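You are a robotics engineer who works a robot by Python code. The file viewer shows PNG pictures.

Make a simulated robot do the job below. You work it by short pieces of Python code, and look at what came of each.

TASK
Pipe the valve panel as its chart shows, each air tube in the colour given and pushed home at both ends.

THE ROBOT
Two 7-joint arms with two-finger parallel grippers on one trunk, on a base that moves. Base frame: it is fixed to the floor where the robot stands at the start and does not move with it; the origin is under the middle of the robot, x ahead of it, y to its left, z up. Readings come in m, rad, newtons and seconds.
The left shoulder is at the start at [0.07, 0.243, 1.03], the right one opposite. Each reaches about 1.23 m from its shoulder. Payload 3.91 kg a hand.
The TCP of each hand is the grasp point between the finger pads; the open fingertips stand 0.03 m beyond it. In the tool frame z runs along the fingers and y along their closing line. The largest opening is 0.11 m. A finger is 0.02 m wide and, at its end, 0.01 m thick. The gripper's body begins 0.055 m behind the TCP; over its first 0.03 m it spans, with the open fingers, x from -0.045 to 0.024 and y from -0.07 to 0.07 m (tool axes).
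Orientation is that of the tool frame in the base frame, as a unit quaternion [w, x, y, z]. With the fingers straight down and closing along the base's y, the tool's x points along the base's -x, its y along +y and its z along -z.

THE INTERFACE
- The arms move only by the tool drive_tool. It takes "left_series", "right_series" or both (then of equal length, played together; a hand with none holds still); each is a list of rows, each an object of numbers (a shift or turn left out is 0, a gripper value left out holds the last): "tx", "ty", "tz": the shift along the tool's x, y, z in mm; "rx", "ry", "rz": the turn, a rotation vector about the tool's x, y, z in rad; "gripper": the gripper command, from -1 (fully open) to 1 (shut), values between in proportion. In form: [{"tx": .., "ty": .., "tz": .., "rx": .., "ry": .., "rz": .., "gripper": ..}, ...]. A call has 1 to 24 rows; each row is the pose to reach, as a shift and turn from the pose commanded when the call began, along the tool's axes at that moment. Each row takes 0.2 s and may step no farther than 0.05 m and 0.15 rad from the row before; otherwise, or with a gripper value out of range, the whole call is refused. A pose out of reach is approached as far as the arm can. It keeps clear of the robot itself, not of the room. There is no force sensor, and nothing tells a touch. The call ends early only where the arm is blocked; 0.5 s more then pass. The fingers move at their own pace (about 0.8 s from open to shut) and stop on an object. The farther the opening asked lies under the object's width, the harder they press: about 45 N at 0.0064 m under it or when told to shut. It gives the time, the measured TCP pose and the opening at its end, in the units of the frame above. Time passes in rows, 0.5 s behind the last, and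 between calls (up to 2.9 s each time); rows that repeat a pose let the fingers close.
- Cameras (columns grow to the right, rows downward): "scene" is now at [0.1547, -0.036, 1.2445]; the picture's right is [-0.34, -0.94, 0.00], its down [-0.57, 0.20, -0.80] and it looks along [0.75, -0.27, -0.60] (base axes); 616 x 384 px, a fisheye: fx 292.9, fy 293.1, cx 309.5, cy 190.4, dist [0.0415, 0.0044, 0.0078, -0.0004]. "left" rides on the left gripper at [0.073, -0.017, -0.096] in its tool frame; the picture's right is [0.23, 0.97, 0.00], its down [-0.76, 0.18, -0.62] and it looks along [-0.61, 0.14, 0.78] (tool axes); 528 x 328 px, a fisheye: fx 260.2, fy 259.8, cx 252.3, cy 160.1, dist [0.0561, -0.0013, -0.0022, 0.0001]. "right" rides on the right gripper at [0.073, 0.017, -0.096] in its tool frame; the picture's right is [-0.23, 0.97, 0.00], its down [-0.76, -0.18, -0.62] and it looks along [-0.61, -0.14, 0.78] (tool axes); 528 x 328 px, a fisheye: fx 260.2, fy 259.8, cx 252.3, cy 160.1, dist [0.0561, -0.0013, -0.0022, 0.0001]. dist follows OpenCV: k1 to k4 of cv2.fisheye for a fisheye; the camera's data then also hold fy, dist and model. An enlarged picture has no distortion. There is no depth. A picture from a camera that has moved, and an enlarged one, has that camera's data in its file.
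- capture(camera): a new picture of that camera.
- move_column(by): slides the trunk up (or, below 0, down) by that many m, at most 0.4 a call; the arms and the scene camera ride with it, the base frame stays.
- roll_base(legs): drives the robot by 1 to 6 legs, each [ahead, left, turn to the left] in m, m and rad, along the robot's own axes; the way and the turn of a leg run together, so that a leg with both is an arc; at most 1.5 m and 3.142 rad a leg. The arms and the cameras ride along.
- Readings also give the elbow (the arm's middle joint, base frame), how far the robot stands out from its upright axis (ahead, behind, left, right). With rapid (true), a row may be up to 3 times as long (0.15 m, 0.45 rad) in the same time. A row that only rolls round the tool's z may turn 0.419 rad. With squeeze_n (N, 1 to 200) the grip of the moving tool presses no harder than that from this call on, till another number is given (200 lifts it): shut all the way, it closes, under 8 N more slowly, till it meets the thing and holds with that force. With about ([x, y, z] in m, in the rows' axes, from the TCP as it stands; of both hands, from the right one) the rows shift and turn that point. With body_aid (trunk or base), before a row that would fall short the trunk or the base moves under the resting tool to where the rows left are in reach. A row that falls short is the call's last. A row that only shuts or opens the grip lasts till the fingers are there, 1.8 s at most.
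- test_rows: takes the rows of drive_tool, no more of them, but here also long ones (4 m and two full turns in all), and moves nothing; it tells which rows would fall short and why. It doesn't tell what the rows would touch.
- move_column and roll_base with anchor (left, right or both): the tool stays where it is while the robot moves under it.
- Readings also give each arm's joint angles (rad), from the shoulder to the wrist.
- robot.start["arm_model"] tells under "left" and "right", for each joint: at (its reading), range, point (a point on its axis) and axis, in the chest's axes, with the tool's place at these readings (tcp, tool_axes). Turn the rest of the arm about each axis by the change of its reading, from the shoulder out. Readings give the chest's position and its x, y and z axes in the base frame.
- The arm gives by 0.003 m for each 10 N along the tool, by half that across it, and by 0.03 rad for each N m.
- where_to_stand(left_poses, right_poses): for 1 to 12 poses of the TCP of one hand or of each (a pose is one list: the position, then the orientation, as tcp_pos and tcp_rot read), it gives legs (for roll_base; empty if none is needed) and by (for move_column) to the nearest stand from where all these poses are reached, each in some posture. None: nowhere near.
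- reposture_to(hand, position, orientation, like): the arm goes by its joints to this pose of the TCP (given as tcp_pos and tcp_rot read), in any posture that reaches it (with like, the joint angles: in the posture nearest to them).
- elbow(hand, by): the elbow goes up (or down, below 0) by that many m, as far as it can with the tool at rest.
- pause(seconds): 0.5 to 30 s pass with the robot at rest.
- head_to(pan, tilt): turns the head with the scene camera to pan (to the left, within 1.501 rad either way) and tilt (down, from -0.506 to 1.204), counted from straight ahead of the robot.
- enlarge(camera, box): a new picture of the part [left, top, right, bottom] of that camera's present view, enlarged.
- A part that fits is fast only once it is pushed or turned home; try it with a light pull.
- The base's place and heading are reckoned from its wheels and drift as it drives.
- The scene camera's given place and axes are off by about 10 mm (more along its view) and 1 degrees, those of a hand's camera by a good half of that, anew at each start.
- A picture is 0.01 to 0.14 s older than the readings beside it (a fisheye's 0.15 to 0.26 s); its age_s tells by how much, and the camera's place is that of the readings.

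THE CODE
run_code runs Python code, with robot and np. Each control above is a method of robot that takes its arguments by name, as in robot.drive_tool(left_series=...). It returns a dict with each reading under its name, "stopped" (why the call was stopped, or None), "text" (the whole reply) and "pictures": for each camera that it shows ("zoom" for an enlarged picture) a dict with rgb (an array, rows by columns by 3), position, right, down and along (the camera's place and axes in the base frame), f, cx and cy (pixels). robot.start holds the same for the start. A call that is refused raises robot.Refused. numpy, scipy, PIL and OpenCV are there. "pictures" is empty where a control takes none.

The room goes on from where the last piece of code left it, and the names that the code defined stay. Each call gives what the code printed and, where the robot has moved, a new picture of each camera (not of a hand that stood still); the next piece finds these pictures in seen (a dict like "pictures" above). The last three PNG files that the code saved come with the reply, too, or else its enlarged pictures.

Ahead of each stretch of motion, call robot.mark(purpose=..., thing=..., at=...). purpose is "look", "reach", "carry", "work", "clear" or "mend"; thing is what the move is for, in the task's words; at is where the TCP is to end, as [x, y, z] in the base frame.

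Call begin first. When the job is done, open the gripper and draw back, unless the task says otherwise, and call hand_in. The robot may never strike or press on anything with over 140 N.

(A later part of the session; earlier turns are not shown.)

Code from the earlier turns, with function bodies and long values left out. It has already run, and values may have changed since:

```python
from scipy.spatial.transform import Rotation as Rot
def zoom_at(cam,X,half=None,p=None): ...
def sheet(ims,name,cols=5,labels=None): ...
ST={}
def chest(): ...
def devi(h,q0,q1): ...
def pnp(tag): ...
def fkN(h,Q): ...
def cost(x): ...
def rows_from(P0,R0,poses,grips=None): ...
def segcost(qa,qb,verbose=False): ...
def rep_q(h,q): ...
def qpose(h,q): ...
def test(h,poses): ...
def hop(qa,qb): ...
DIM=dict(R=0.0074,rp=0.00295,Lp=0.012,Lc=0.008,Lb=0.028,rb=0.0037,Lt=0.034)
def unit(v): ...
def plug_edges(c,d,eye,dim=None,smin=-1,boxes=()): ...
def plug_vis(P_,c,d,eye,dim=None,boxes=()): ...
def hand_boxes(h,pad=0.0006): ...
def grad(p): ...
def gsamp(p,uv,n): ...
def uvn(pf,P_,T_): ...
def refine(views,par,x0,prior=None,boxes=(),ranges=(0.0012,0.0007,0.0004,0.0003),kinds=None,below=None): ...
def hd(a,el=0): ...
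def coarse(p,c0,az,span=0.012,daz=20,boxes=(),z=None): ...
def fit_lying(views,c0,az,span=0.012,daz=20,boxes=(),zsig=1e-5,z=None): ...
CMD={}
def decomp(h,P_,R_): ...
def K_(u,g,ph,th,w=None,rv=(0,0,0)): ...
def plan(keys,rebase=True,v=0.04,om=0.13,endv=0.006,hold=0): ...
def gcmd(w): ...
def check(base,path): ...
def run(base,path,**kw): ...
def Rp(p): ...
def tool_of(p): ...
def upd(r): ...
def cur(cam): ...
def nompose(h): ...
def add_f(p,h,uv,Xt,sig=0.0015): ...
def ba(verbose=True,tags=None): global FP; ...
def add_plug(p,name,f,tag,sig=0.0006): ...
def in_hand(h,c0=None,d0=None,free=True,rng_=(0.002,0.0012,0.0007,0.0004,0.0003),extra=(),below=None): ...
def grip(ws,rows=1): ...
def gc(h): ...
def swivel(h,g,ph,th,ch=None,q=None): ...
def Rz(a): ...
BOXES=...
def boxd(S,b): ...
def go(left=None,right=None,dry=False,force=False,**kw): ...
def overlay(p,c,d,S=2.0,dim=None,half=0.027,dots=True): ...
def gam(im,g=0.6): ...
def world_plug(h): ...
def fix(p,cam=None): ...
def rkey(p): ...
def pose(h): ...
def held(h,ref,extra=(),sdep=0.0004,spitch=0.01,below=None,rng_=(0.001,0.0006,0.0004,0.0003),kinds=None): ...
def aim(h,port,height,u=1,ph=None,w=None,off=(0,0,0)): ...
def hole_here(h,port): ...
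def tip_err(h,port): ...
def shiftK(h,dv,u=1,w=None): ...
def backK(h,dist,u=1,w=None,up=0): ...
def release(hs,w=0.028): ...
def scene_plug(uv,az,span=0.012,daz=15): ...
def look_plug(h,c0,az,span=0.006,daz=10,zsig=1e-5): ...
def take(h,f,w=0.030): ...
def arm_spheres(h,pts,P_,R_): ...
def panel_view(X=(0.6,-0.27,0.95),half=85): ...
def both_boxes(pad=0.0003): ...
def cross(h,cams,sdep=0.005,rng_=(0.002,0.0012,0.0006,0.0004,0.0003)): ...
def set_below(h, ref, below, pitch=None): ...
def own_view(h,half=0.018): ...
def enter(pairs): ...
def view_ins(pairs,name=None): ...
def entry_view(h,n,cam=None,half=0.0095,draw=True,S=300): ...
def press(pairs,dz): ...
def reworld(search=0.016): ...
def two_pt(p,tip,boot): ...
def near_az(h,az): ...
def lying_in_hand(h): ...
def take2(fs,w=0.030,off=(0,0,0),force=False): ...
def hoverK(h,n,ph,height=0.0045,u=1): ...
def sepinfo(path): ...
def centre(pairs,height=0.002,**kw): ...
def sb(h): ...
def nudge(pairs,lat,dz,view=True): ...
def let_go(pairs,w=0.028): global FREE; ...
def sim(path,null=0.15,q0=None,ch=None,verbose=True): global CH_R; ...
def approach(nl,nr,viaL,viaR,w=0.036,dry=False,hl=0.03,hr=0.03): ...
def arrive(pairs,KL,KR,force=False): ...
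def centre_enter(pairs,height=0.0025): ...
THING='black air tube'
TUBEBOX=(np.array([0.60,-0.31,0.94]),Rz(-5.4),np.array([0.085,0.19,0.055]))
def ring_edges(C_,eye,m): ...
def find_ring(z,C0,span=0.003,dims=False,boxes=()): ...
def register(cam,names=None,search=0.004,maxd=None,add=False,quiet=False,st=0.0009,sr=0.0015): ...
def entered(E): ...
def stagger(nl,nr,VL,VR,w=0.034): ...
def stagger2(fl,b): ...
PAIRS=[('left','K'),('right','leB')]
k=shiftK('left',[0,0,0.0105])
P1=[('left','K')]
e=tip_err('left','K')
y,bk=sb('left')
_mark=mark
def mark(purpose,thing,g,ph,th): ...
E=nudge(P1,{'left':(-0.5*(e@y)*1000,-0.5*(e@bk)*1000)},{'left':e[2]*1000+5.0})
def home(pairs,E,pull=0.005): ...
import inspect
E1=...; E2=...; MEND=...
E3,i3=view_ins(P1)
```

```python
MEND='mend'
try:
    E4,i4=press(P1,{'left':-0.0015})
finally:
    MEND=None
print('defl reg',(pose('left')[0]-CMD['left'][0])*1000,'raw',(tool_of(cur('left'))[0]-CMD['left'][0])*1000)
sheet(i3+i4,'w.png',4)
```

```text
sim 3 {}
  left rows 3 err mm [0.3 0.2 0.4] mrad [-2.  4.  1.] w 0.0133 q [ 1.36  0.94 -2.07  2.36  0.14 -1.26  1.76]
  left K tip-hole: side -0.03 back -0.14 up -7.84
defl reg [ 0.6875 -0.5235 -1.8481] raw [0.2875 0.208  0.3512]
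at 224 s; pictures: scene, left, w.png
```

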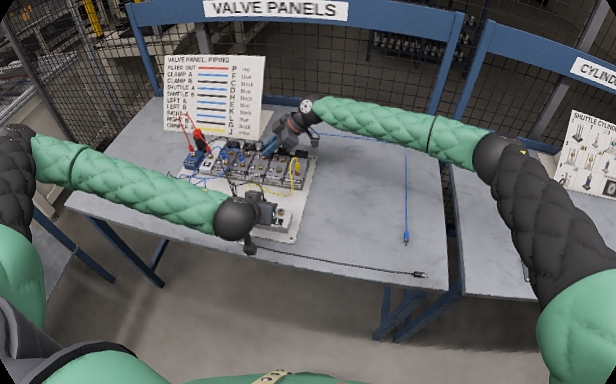

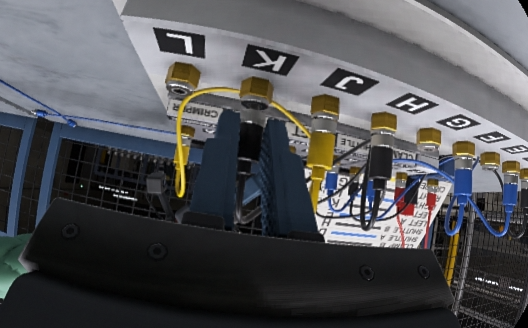

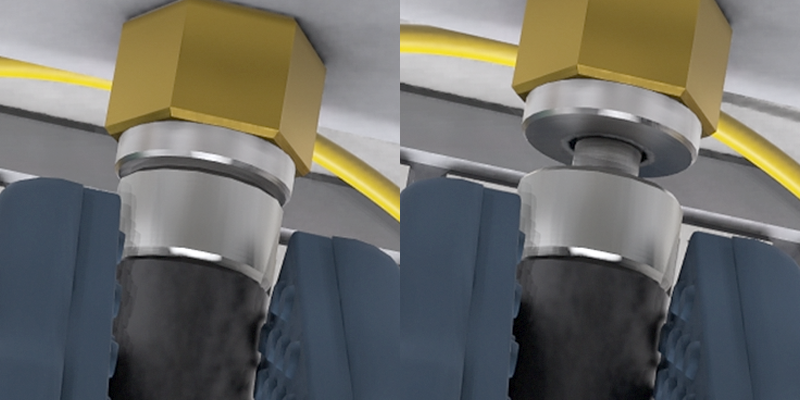

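```python
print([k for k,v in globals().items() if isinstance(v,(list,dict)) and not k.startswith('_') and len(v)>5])
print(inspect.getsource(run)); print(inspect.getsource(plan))
for h in ['left','right']:
    print(h,'raw',(tool_of(cur(h))[0]-CMD[h][0])*1000,'reg',(pose(h)[0]-CMD[h][0])*1000)
```

```text
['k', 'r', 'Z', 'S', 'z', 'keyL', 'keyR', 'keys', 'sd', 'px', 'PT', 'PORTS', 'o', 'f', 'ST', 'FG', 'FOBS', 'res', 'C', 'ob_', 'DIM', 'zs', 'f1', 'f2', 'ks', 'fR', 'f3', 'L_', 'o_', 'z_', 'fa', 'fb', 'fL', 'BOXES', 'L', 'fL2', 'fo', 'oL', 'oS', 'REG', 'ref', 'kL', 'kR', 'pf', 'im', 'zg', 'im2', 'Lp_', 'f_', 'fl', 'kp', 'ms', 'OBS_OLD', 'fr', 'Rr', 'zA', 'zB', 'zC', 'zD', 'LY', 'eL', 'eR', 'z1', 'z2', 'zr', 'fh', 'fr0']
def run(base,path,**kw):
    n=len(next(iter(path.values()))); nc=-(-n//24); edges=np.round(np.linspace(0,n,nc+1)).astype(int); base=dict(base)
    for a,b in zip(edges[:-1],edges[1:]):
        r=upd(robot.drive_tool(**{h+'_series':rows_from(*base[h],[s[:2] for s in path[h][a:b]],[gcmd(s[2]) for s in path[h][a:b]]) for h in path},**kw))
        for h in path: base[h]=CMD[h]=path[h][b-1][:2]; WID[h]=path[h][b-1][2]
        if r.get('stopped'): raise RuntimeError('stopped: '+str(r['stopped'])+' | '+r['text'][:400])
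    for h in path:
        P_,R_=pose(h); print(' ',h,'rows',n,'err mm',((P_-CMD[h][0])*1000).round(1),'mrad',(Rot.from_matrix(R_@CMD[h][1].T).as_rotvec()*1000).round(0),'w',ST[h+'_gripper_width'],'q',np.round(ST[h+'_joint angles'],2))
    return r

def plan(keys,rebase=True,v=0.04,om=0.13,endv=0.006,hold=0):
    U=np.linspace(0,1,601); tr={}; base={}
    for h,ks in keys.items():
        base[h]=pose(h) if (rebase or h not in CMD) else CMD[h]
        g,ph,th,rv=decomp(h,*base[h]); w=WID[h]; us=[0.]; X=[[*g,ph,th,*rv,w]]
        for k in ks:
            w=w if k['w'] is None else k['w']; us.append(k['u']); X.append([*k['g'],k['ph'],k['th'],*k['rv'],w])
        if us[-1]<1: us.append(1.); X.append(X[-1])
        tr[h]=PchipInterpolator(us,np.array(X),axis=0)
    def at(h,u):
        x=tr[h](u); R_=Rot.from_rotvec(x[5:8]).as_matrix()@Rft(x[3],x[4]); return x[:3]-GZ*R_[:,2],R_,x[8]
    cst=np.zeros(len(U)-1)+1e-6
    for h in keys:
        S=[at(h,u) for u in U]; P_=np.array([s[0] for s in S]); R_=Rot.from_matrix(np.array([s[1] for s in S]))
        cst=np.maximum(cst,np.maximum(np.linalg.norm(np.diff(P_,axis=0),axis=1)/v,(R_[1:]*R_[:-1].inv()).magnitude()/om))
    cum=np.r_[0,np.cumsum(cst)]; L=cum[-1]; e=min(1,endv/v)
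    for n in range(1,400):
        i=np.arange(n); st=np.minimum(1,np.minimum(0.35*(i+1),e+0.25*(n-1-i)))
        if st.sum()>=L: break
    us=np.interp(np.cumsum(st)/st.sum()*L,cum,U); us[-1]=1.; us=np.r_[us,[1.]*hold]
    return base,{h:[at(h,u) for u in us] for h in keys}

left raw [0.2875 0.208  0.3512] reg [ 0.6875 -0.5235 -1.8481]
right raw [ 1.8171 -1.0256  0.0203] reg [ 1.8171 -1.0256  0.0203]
at 224 s; pictures: none, as the robot has not moved
```

```python
P2=[('right','leB')]
Er,ir=view_ins(P2)
def defl(h):
    P_,R_=pose(h); rv=Rot.from_matrix(tool_of(cur(h))[1]@CMD[h][1].T).as_rotvec(); y=R_[:,1]
    return dict(reg=round(float(P_[2]-CMD[h][0][2])*1e3,2),raw=round(float(tool_of(cur(h))[0][2]-CMD[h][0][2])*1e3,2),rot=round(float(rv@y)*1e3,1))
print(defl('right'),defl('left'))
print({k:v for k,v in ST.items() if k not in('pictures',) and 'right' in k})
print(ST.get('text','')[:1500])
sheet(ir,'w.png',4)
```

```text
right leB tip-hole: side -0.09 back -0.09 up -11.89
{'reg': 0.33, 'raw': 0.02, 'rot': -4.5} {'reg': -1.85, 'raw': 0.35, 'rot': 3.8}
{'right_tcp_pos': [0.7163, -0.3914, 0.9345], 'right_tcp_rot': [-0.243, 0.718, -0.579, -0.3], 'right_gripper_width': 0.0128, 'right_joint angles': [1.239, 0.239, -1.606, 1.295, 1.946, -0.829, -1.026], 'right_elbow': [0.4739, -0.9401, 1.1828], "right joints allow a turn about the tool's z of": [4.363, -1.92]}
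at 224 s; pictures: w.png
```

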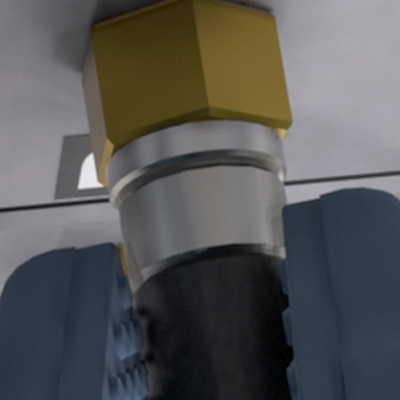

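```python
kL=[shiftK('left',[0,0,0.012])]; kR=[shiftK('right',[0,0,0.0068])]
MEND='mend'; mark('mend',THING,kL[-1]['g'],kL[-1]['ph'],kL[-1]['th']); MEND=None
go(left=kL,right=kR,rebase=False,v=0.004,endv=0.002,hold=1)
E5,i5=view_ins(PAIRS); print(defl('right'),defl('left'))
sheet(ir+i5,'w.png',4)
```

```text
sim 6 {'r panel solenoids': (0.032, 0)}
  left rows 6 err mm [ 2.  -1.2  1.5] mrad [-6. -0.  0.] w 0.0133 q [ 1.38  0.95 -2.05  2.38  0.16 -1.27  1.75]
  right rows 6 err mm [ 1.2  0.7 -5.1] mrad [-1. -3.  0.] w 0.0128 q [ 1.24  0.24 -1.61  1.3   1.94 -0.83 -1.01]
  left K tip-hole: side -1.00 back -0.94 up 4.76
  right leB tip-hole: side -0.03 back -0.18 up -10.97
{'reg': -5.44, 'raw': -5.11, 'rot': 1.6} {'reg': -1.34, 'raw': 1.53, 'rot': -0.6}
at 225 s; pictures: scene, left, w.png
```

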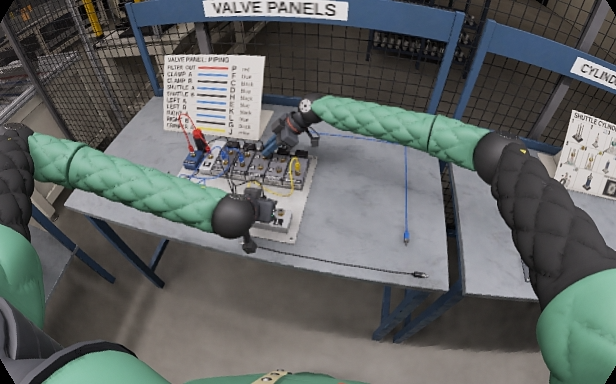

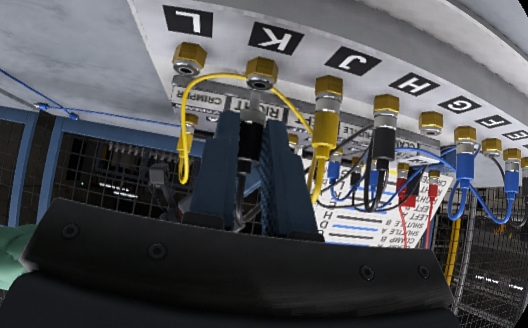

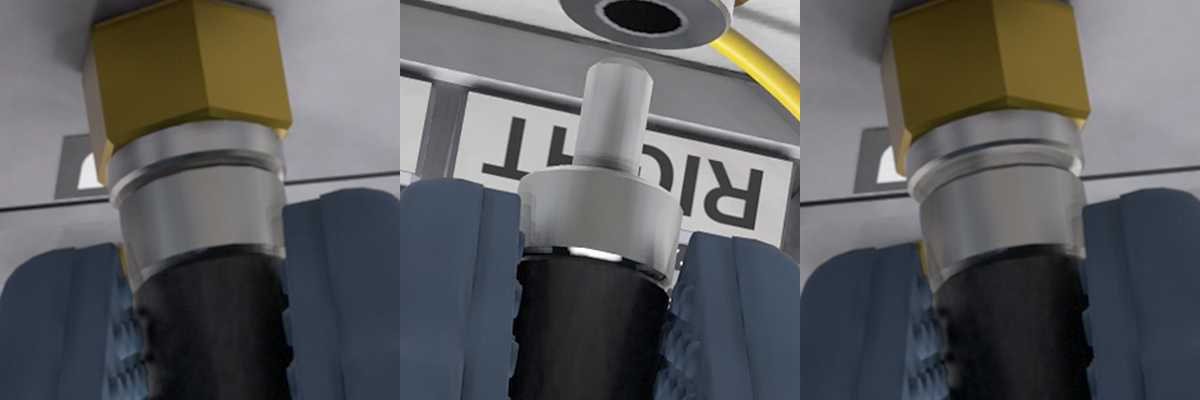

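```python
MEND='mend'
try:
    E6,i6=press(P2,{'right':0.0056})
finally: MEND=None
print(defl('right'))
sheet(ir+i5[1:]+i6,'w.png',4)
```

```text
sim 4 {'r panel solenoids': (0.032, 2)}
  right rows 4 err mm [1.6 0.6 0.6] mrad [ 5. -1.  1.] w 0.0128 q [ 1.24  0.24 -1.6   1.29  1.95 -0.84 -1.03]
  right leB tip-hole: side -0.06 back -0.11 up -10.23
{'reg': 0.79, 'raw': 0.56, 'rot': -5.1}
at 226 s; pictures: scene, w.png
```

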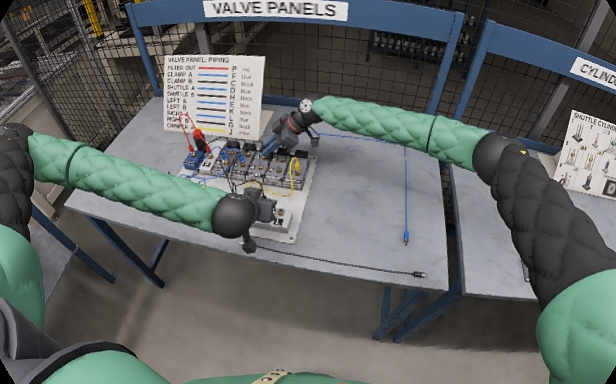

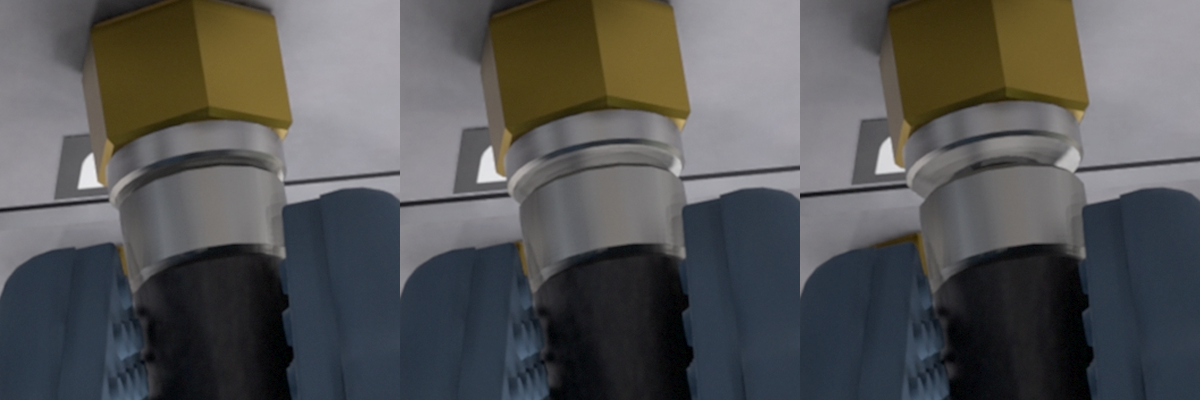

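```python
MEND='mend'
try:
    E7,i7=press(P2,{'right':0.0019+0.0125})
finally: MEND=None
print(defl('right'))
sheet(i6+i7,'w.png',4)
```

```text
sim 7 {'r panel': (0.031, 6), 'r panel fittings': (0.027, 6), 'r panel solenoids': (0.018, 5)}
  right rows 7 err mm [ 0.4 -1.3 12.9] mrad [24. -0.  2.] w 0.0128 q [ 1.22  0.24 -1.58  1.28  1.96 -0.84 -1.05]
  right leB tip-hole: side -0.07 back -0.38 up -12.30
{'reg': 12.76, 'raw': 12.95, 'rot': -23.7}
at 228 s; pictures: scene, w.png
```

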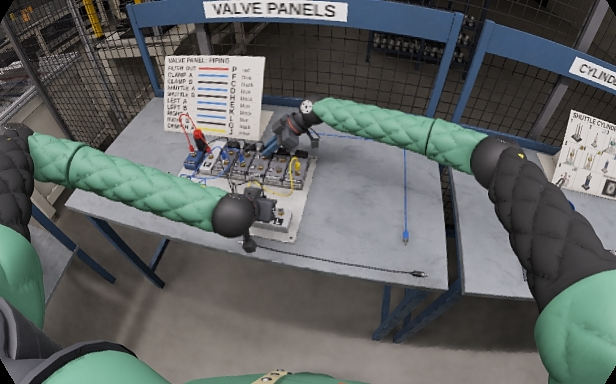

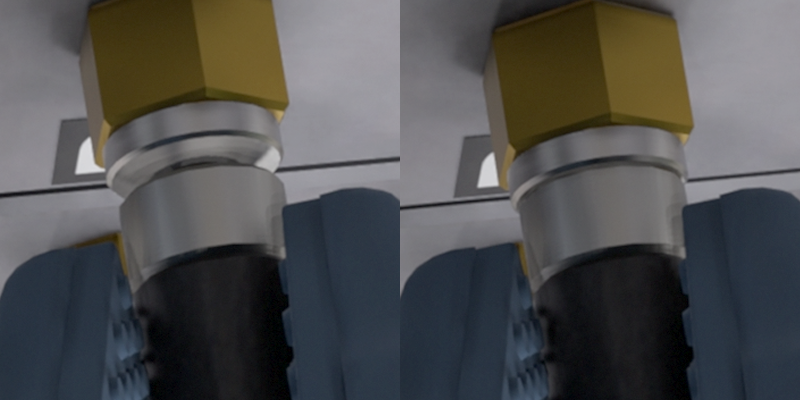

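```python
MEND='mend'
try:
    E8,i8=press(P2,{'right':-(0.01276+0.0066)})
finally: MEND=None
print(defl('right'))
sheet(i7+i8,'w.png',4)
```

```text
sim 8 {'r panel': (0.032, 0), 'r panel fittings': (0.028, 0), 'r panel solenoids': (0.02, 0)}
  right rows 8 err mm [ 0.5  0.1 -3.6] mrad [-1. -5.  1.] w 0.0128 q [ 1.24  0.24 -1.61  1.3   1.94 -0.83 -1.02]
  right leB tip-hole: side -0.13 back 0.03 up -11.10
{'reg': -4.88, 'raw': -3.59, 'rot': 1.9}
at 229 s; pictures: scene, w.png
```

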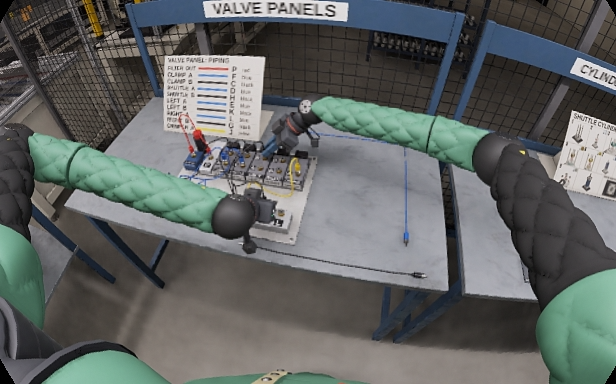

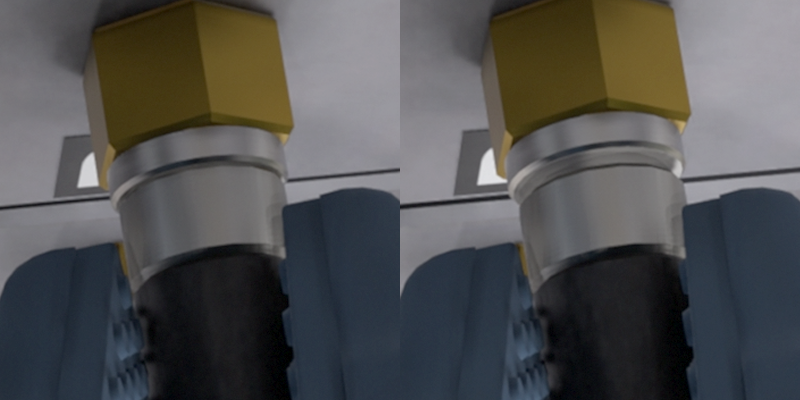

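```python
import linecache
fn=home.__code__.co_filename
ks=[k for k in linecache.cache if k[:4]==fn[:4]]
import io,contextlib
def quiet(f,*a,**k):
    with contextlib.redirect_stdout(io.StringIO()): return f(*a,**k)
def state(pairs):
    E,ims=quiet(view_ins,pairs); o={}
    for h,n in pairs:
        P_,R_=pose(h); y,bk=sb(h); d=P_-CMD[h][0]; df=defl(h)
        o[h]=(round(float(E[h][2])*1e3,2),df['reg'],df['raw'],df['rot'],round(float(d@y)*1e3,1),round(float(d@bk)*1e3,1))
        print('  %s %s depth %.2f | defl reg %.2f raw %.2f rot %.1f | lat side %.1f back %.1f | tip %.2f %.2f'%(h,n,*o[h],E[h]@y*1e3,E[h]@bk*1e3))
    return E,ims
def step(pairs,dz):
    k={h:[shiftK(h,[0,0,-dz[h]/1000])] for h,n in pairs}; h=pairs[-1][0]
    mark('work',THING,k[h][-1]['g'],k[h][-1]['ph'],k[h][-1]['th'])
    quiet(go,**k,rebase=False,v=0.004,endv=0.002,hold=1)
    return state(pairs)
MEND='mend'
state(PAIRS)
for d_ in [-1.3,-3,-8]:
    step(P2,{'right':d_})
MEND=None
```

```text
  left K depth 6.59 | defl reg 0.53 raw 0.72 rot 1.5 | lat side -0.9 back -1.2 | tip -0.66 -0.71
  right leB depth -11.09 | defl reg -4.87 raw -3.59 rot 1.9 | lat side -0.5 back -0.2 | tip -0.13 0.03
  right leB depth -9.46 | defl reg -4.56 raw -3.68 rot 2.5 | lat side -0.3 back -0.2 | tip -0.08 -0.01
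  right leB depth -0.78 | defl reg 1.02 raw 1.22 rot -0.8 | lat side 0.1 back 1.2 | tip 0.31 1.26
  right leB depth 4.74 | defl reg -1.44 raw 0.11 rot -0.8 | lat side -1.4 back 2.1 | tip -1.06 2.15
at 232 s; pictures: scene, right, 1631_zoom.png, 1632_zoom.png, 1633_zoom.png
```

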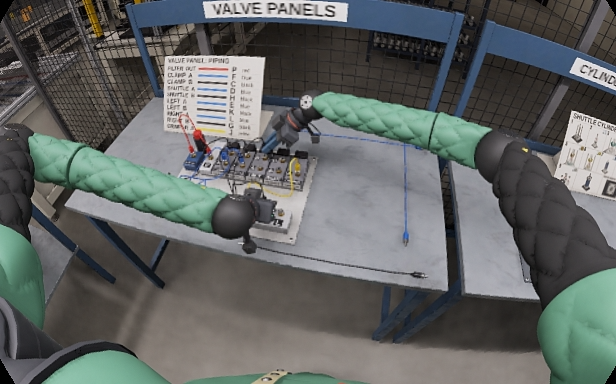

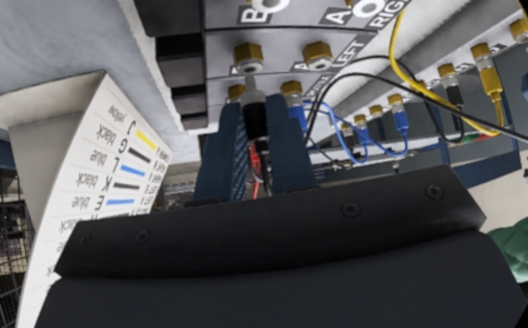

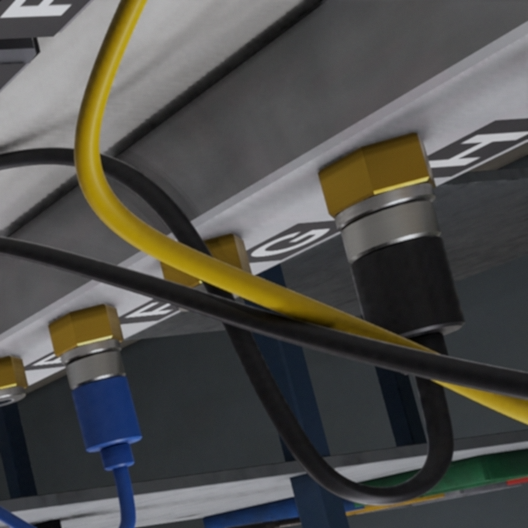

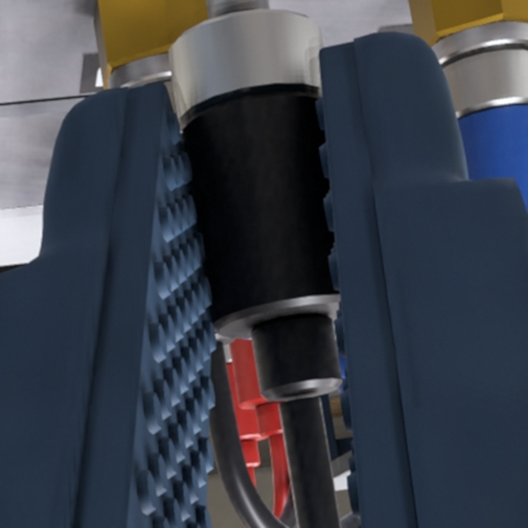

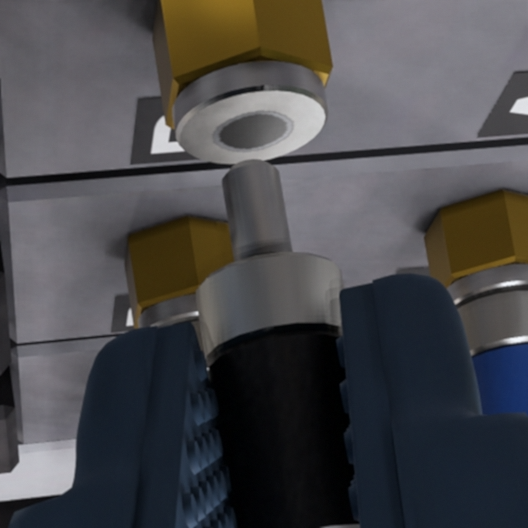

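```python
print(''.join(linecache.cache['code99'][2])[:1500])
MEND='mend'
try:
    E=centre_enter(PAIRS)
finally: MEND=None
print(entered(E)); _=state(PAIRS)
```

```text
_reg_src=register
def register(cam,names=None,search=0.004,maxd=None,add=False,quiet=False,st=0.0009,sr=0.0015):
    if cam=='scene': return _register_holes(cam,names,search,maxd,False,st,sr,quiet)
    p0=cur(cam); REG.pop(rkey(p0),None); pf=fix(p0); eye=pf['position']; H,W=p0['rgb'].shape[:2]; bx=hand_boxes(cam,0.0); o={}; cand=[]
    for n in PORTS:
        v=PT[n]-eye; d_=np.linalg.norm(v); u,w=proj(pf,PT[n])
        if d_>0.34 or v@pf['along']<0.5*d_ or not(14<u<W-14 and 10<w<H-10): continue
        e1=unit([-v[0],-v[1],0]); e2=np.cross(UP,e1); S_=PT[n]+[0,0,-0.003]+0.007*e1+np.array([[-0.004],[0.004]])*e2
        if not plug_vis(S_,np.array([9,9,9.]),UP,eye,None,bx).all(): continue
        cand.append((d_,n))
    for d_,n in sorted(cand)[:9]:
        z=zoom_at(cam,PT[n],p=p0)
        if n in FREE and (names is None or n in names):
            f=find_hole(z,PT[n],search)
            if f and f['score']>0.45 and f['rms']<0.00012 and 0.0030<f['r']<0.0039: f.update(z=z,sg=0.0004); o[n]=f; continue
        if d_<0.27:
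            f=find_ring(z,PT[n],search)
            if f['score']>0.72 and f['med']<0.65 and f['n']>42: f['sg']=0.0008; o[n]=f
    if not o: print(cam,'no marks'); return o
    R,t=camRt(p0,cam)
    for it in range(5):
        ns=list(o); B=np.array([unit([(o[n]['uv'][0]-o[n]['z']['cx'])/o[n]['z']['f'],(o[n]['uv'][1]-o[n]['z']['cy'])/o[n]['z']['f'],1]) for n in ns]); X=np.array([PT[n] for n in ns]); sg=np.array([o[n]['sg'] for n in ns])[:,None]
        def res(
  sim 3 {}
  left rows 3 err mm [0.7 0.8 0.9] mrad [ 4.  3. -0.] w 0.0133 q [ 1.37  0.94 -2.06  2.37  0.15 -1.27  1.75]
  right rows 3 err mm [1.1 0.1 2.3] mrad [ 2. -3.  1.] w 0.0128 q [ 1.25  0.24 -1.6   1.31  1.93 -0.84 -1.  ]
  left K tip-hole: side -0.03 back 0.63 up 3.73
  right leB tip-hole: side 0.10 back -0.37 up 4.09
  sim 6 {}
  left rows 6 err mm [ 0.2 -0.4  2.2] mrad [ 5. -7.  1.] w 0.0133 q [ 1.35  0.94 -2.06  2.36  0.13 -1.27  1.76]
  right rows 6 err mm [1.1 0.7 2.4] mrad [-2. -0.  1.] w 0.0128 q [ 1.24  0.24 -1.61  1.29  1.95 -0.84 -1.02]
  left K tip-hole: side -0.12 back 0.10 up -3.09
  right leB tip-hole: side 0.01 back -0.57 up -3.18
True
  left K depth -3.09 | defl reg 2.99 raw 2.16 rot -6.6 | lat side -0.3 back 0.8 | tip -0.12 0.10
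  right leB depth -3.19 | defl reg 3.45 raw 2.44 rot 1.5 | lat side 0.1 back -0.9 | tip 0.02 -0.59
at 234 s; pictures: scene, right, left, w.png
```

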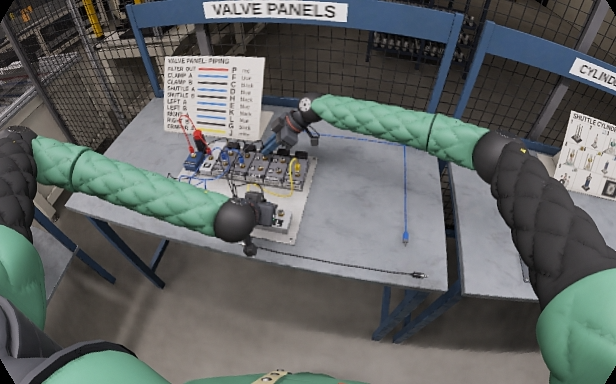

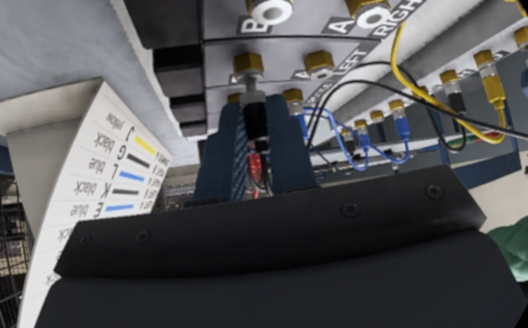

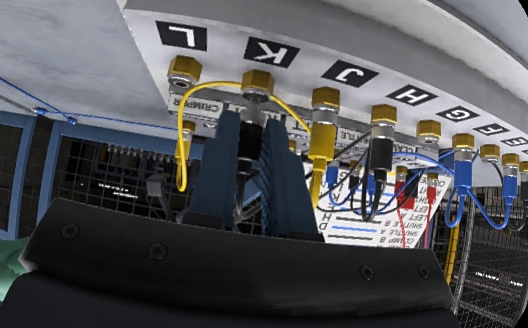

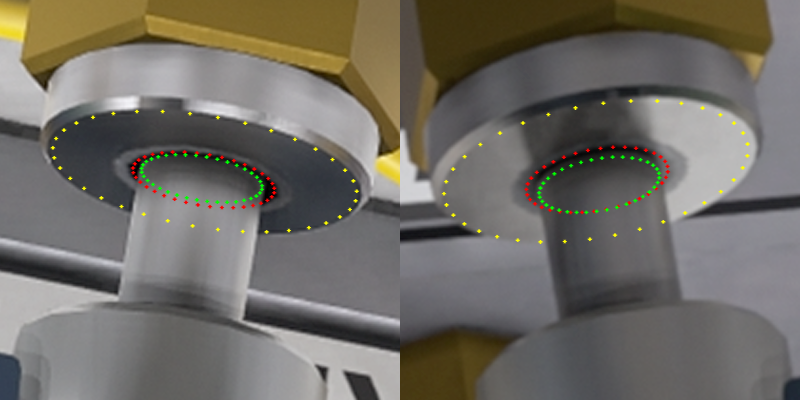

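```python
MEND='mend'
try:
    Ea,ia=step(PAIRS,{h:12.0+E[h][2]*1e3+6.2 for h,n in PAIRS})
    Eb,ib=step(PAIRS,{h:-(6.2+3.45+0.5+1.0) for h,n in PAIRS})
finally: MEND=None
sheet(ia+ib,'w.png',4)
```

```text
left K depth -12.06 | defl reg 8.93 raw 8.32 rot -15.8 | lat side -0.2 back 1.1 | tip -0.11 0.04
  right leB depth -12.35 | defl reg 9.17 raw 8.52 rot -7.6 | lat side 0.1 back -0.4 | tip -0.04 -0.34
  left K depth -12.11 | defl reg -1.82 raw -1.61 rot 5.3 | lat side 0.1 back 0.2 | tip -0.01 0.02
  right leB depth -12.25 | defl reg -1.64 raw -2.05 rot 8.4 | lat side -0.0 back -0.5 | tip -0.16 0.01
at 237 s; pictures: scene, right, left, w.png
```

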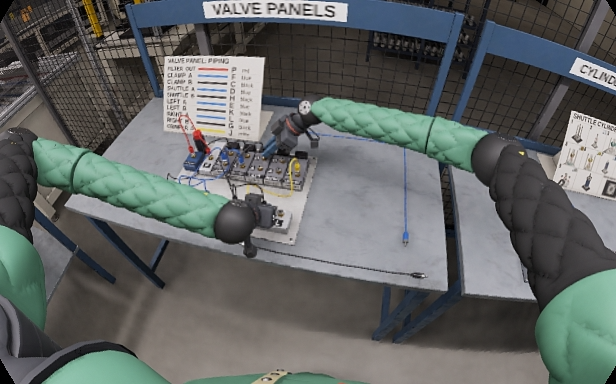

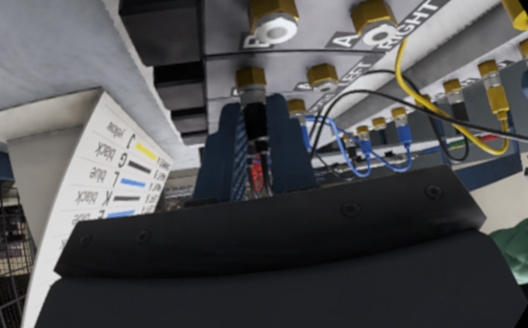

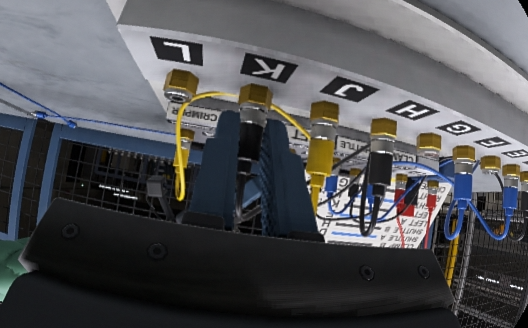

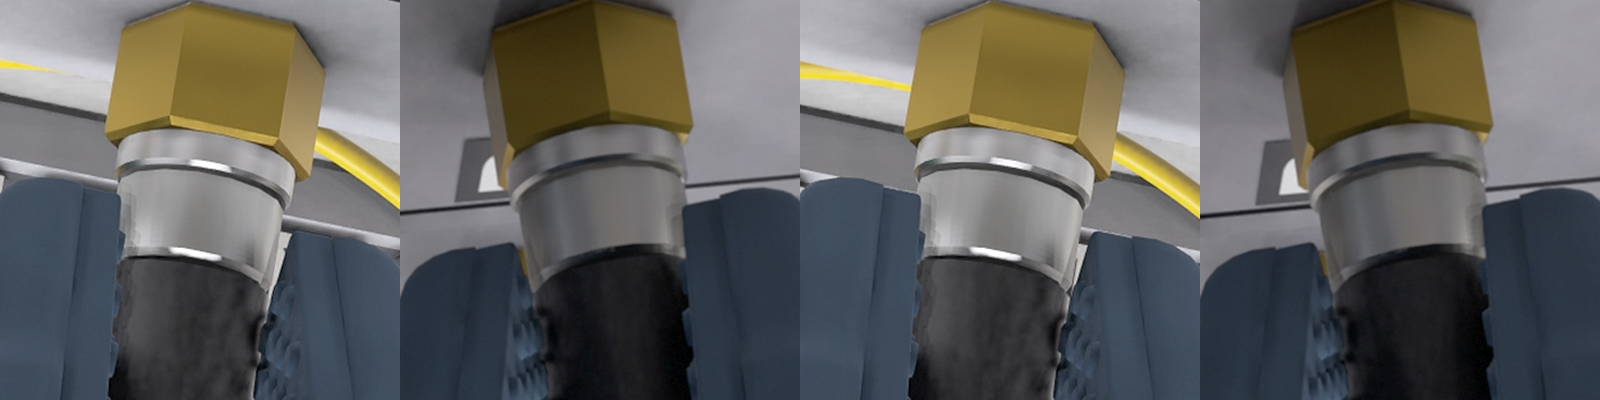

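```python
MEND='mend'
try:
    Ec,ic=step(PAIRS,{h:-1.2 for h,n in PAIRS})
finally: MEND=None
sheet(ib+ic,'w.png',4)
```

```text
left K depth -11.91 | defl reg -2.70 raw -1.45 rot 10.5 | lat side 0.2 back 0.1 | tip 0.01 0.24
  right leB depth -12.15 | defl reg -2.65 raw -1.92 rot 9.8 | lat side 0.4 back -1.0 | tip 0.05 -0.23
at 238 s; pictures: scene, w.png
```

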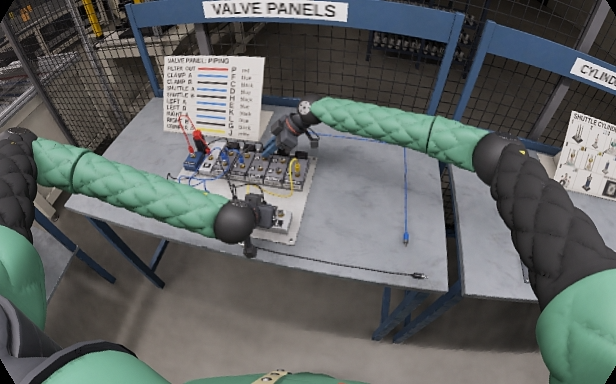

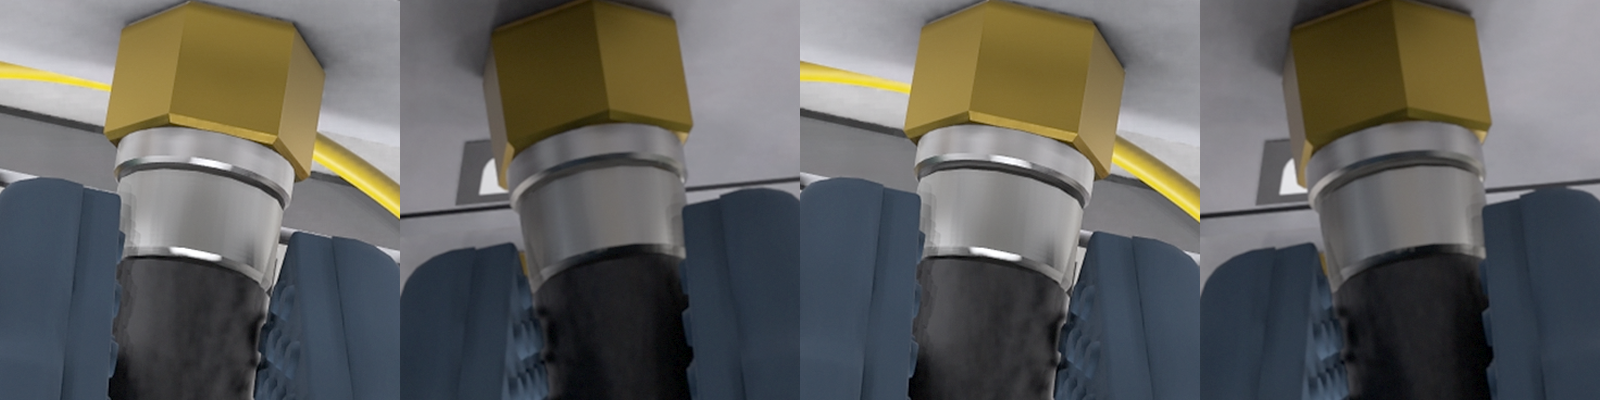

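```python
print(THING)
let_go(PAIRS)
sheet([panel_view((0.62,-0.3,0.94),60)],'w1.png')
```

```text
black air tube
  left width 0.0286
  right width 0.0278
  sim 4 {'l margin': (0.064, 3)}
  left rows 4 err mm [ 1.3 -0.3  0.4] mrad [-0.  3. -3.] w 0.0286 q [ 1.4   0.98 -2.06  2.47  0.17 -1.32  1.74]
  right rows 4 err mm [1.1 2.3 1.7] mrad [-1.  1. -4.] w 0.0278 q [ 1.29  0.3  -1.59  1.36  1.96 -0.87 -0.99]
at 240 s; pictures: scene, right, left, w1.png
```

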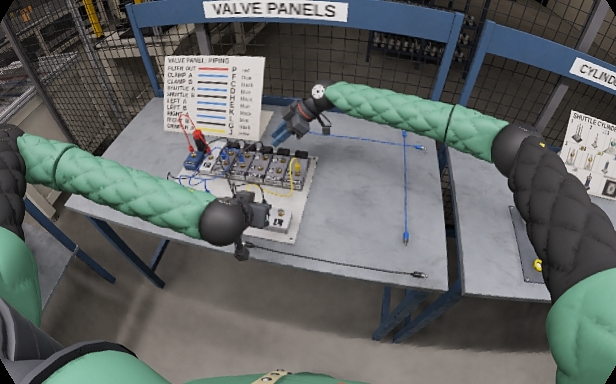

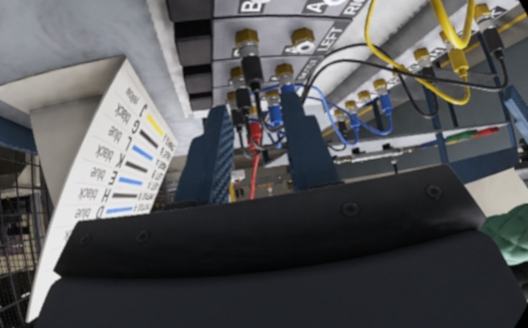

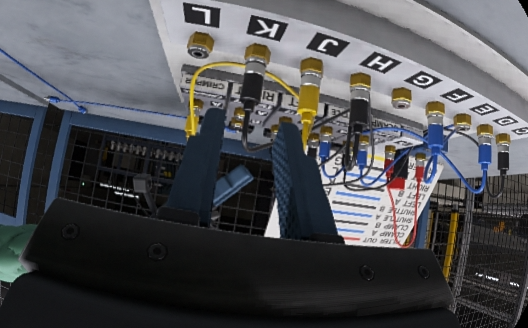

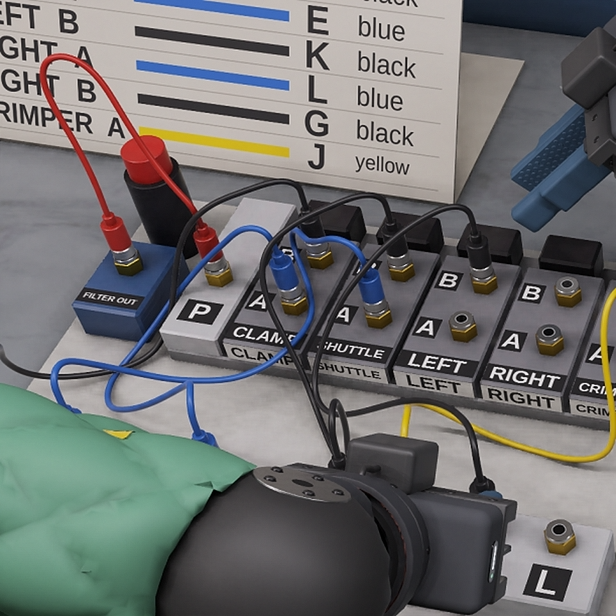

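```python
print(DIM); print(BOXES, TUBEBOX)
for c_ in ['left','right','scene']: register(c_)
zS=zoom_at('scene',np.array([0.65,-0.27,0.95]),half=52,p=cur('scene'))
zR=zoom_at('right',np.array([0.65,-0.28,0.95]),half=100,p=cur('right'))
zL=zoom_at('left',np.array([0.65,-0.27,0.95]),half=100,p=cur('left'))
from PIL import Image
for n_,z_ in [('a',zS),('b',zR),('c',zL)]:
    im_=Image.fromarray(gam(z_['rgb'],0.7)); im_=im_.resize((im_.width*2,im_.height*2),Image.LANCZOS); im_.save(n_+'.png')
```

```text
{'R': 0.00735, 'rp': 0.0029, 'Lp': 0.0115, 'Lc': 0.008, 'Lb': 0.028, 'rb': 0.0039, 'Lt': 0.034}
{'left frame': (array([-0.1468,  0.7473,  0.62  ]), array([[ 0.9953,  0.0973,  0.    ],
       [-0.0973,  0.9953,  0.    ],
       [ 0.    ,  0.    ,  1.    ]]), array([0.63, 0.03, 0.62])), 'bench': (array([ 0.7218, -0.3055,  0.425 ]), array([[ 0.9953,  0.0973,  0.    ],
       [-0.0973,  0.9953,  0.    ],
       [ 0.    ,  0.    ,  1.    ]]), array([0.345, 0.65 , 0.425])), 'back board': (array([ 1.0853, -0.3371,  1.28  ]), array([[ 0.9955,  0.0951,  0.    ],
       [-0.0951,  0.9955,  0.    ],
       [ 0.    ,  0.    ,  1.    ]]), array([0.018, 0.65 , 0.075])), 'back rail': (array([ 1.0823, -0.3371,  0.87  ]), array([[ 0.9955,  0.0951,  0.    ],
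       [-0.0951,  0.9955,  0.    ],
       [ 0.    ,  0.    ,  1.    ]]), array([0.015, 0.65 , 0.02 ])), 'post R': (array([ 1.0266, -0.967 ,  1.1   ]), array([[ 0.9955,  0.0951,  0.    ],
       [-0.0951,  0.9955,  0.    ],
       [ 0.    ,  0.    ,  1.    ]]), array([0.018, 0.016, 0.27 ])), 'post L': (array([1.1367, 0.2831, 1.1   ]), array([[ 0.9953,  0.0973,  0.    ],
       [-0.0973,  0.9953,  0.    ],
       [ 0.    ,  0.    ,  1.    ]]), array([0.02 , 0.022, 0.27 ])), 'chart': (array([ 0.9174, -0.1142,  0.982 ]), array([[ 0.8622,  0.0938,  0.4978],
       [-0.0813,  0.9956, -0.0469],
       [-0.5   ,  0.    ,  0.866 ]]), array([0.004, 0.21 , 0.153])), 'panel': (array([ 0.6148, -0.3002,  0.869 ]), array([[ 0.9953,  0.0973,  0.    ],
       [-0.0973,  0.9953,  0.    ],
       [ 0.    ,  0.    ,  1.    ]]), array([0.138, 0.21 , 0.019])), 'tower': (array([ 0.7574, -0.1257,  0.9   ]), array([[ 1.    ,  0.0032,  0.    ],
       [-0.0032,  1.    ,  0.    ],
       [ 0.    ,  0.    ,  1.    ]]), array([0.02 , 0.02 , 0.046])), 'panel fittings': (array([ 0.6148, -0.3002,  0.885 ]), array([[ 0.9953,  0.0973,  0.    ],
       [-0.0973,  0.9953,  0.    ],
       [ 0.    ,  0.    ,  1.    ]]), array([0.105, 0.2  , 0.017])), 'next bench': (array([ 0.5989, -1.6986,  0.5   ]), array([[ 0.9955,  0.0951,  0.    ],
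       [-0.0951,  0.9955,  0.    ],
       [ 0.    ,  0.    ,  1.    ]]), array([0.35, 0.55, 0.5 ])), 'next frame': (array([ 0.9539, -1.6989,  1.1   ]), array([[ 0.9955,  0.0951,  0.    ],
       [-0.0951,  0.9955,  0.    ],
       [ 0.    ,  0.    ,  1.    ]]), array([0.03, 0.66, 0.27])), 'panel solenoids': (array([ 0.753, -0.367,  0.89 ]), array([[ 0.9956,  0.0941,  0.    ],
       [-0.0941,  0.9956, -0.    ],
       [-0.    ,  0.    ,  1.    ]]), array([0.012, 0.145, 0.012]))} (array([ 0.6 , -0.31,  0.94]), array([[ 0.9956,  0.0941,  0.    ],
       [-0.0941,  0.9956, -0.    ],
       [-0.    ,  0.    ,  1.    ]]), array([0.085, 0.19 , 0.055]))
 reg left ['K', 'L', 'J', 'H', 'G', 'E'] [ 0.9  0.3 -1.5 -1.8  0.4 -0. ] sd [0.25 0.28 0.33] res 0.5
 reg right ['leB', 'leA', 'shB', 'shA'] [-2.2 -0.8 -0.1 -0.4 -0.   0.2] sd [0.4  0.5  0.45] res 0.7
 reg scene ['L', 'leA', 'riA', 'riB'] [ 0.   0.3 -0.1  0.5  0.2 -0.2] sd [0.61 0.7  0.8 ] res 0.4
at 240 s; pictures: a.png, b.png, c.png
```

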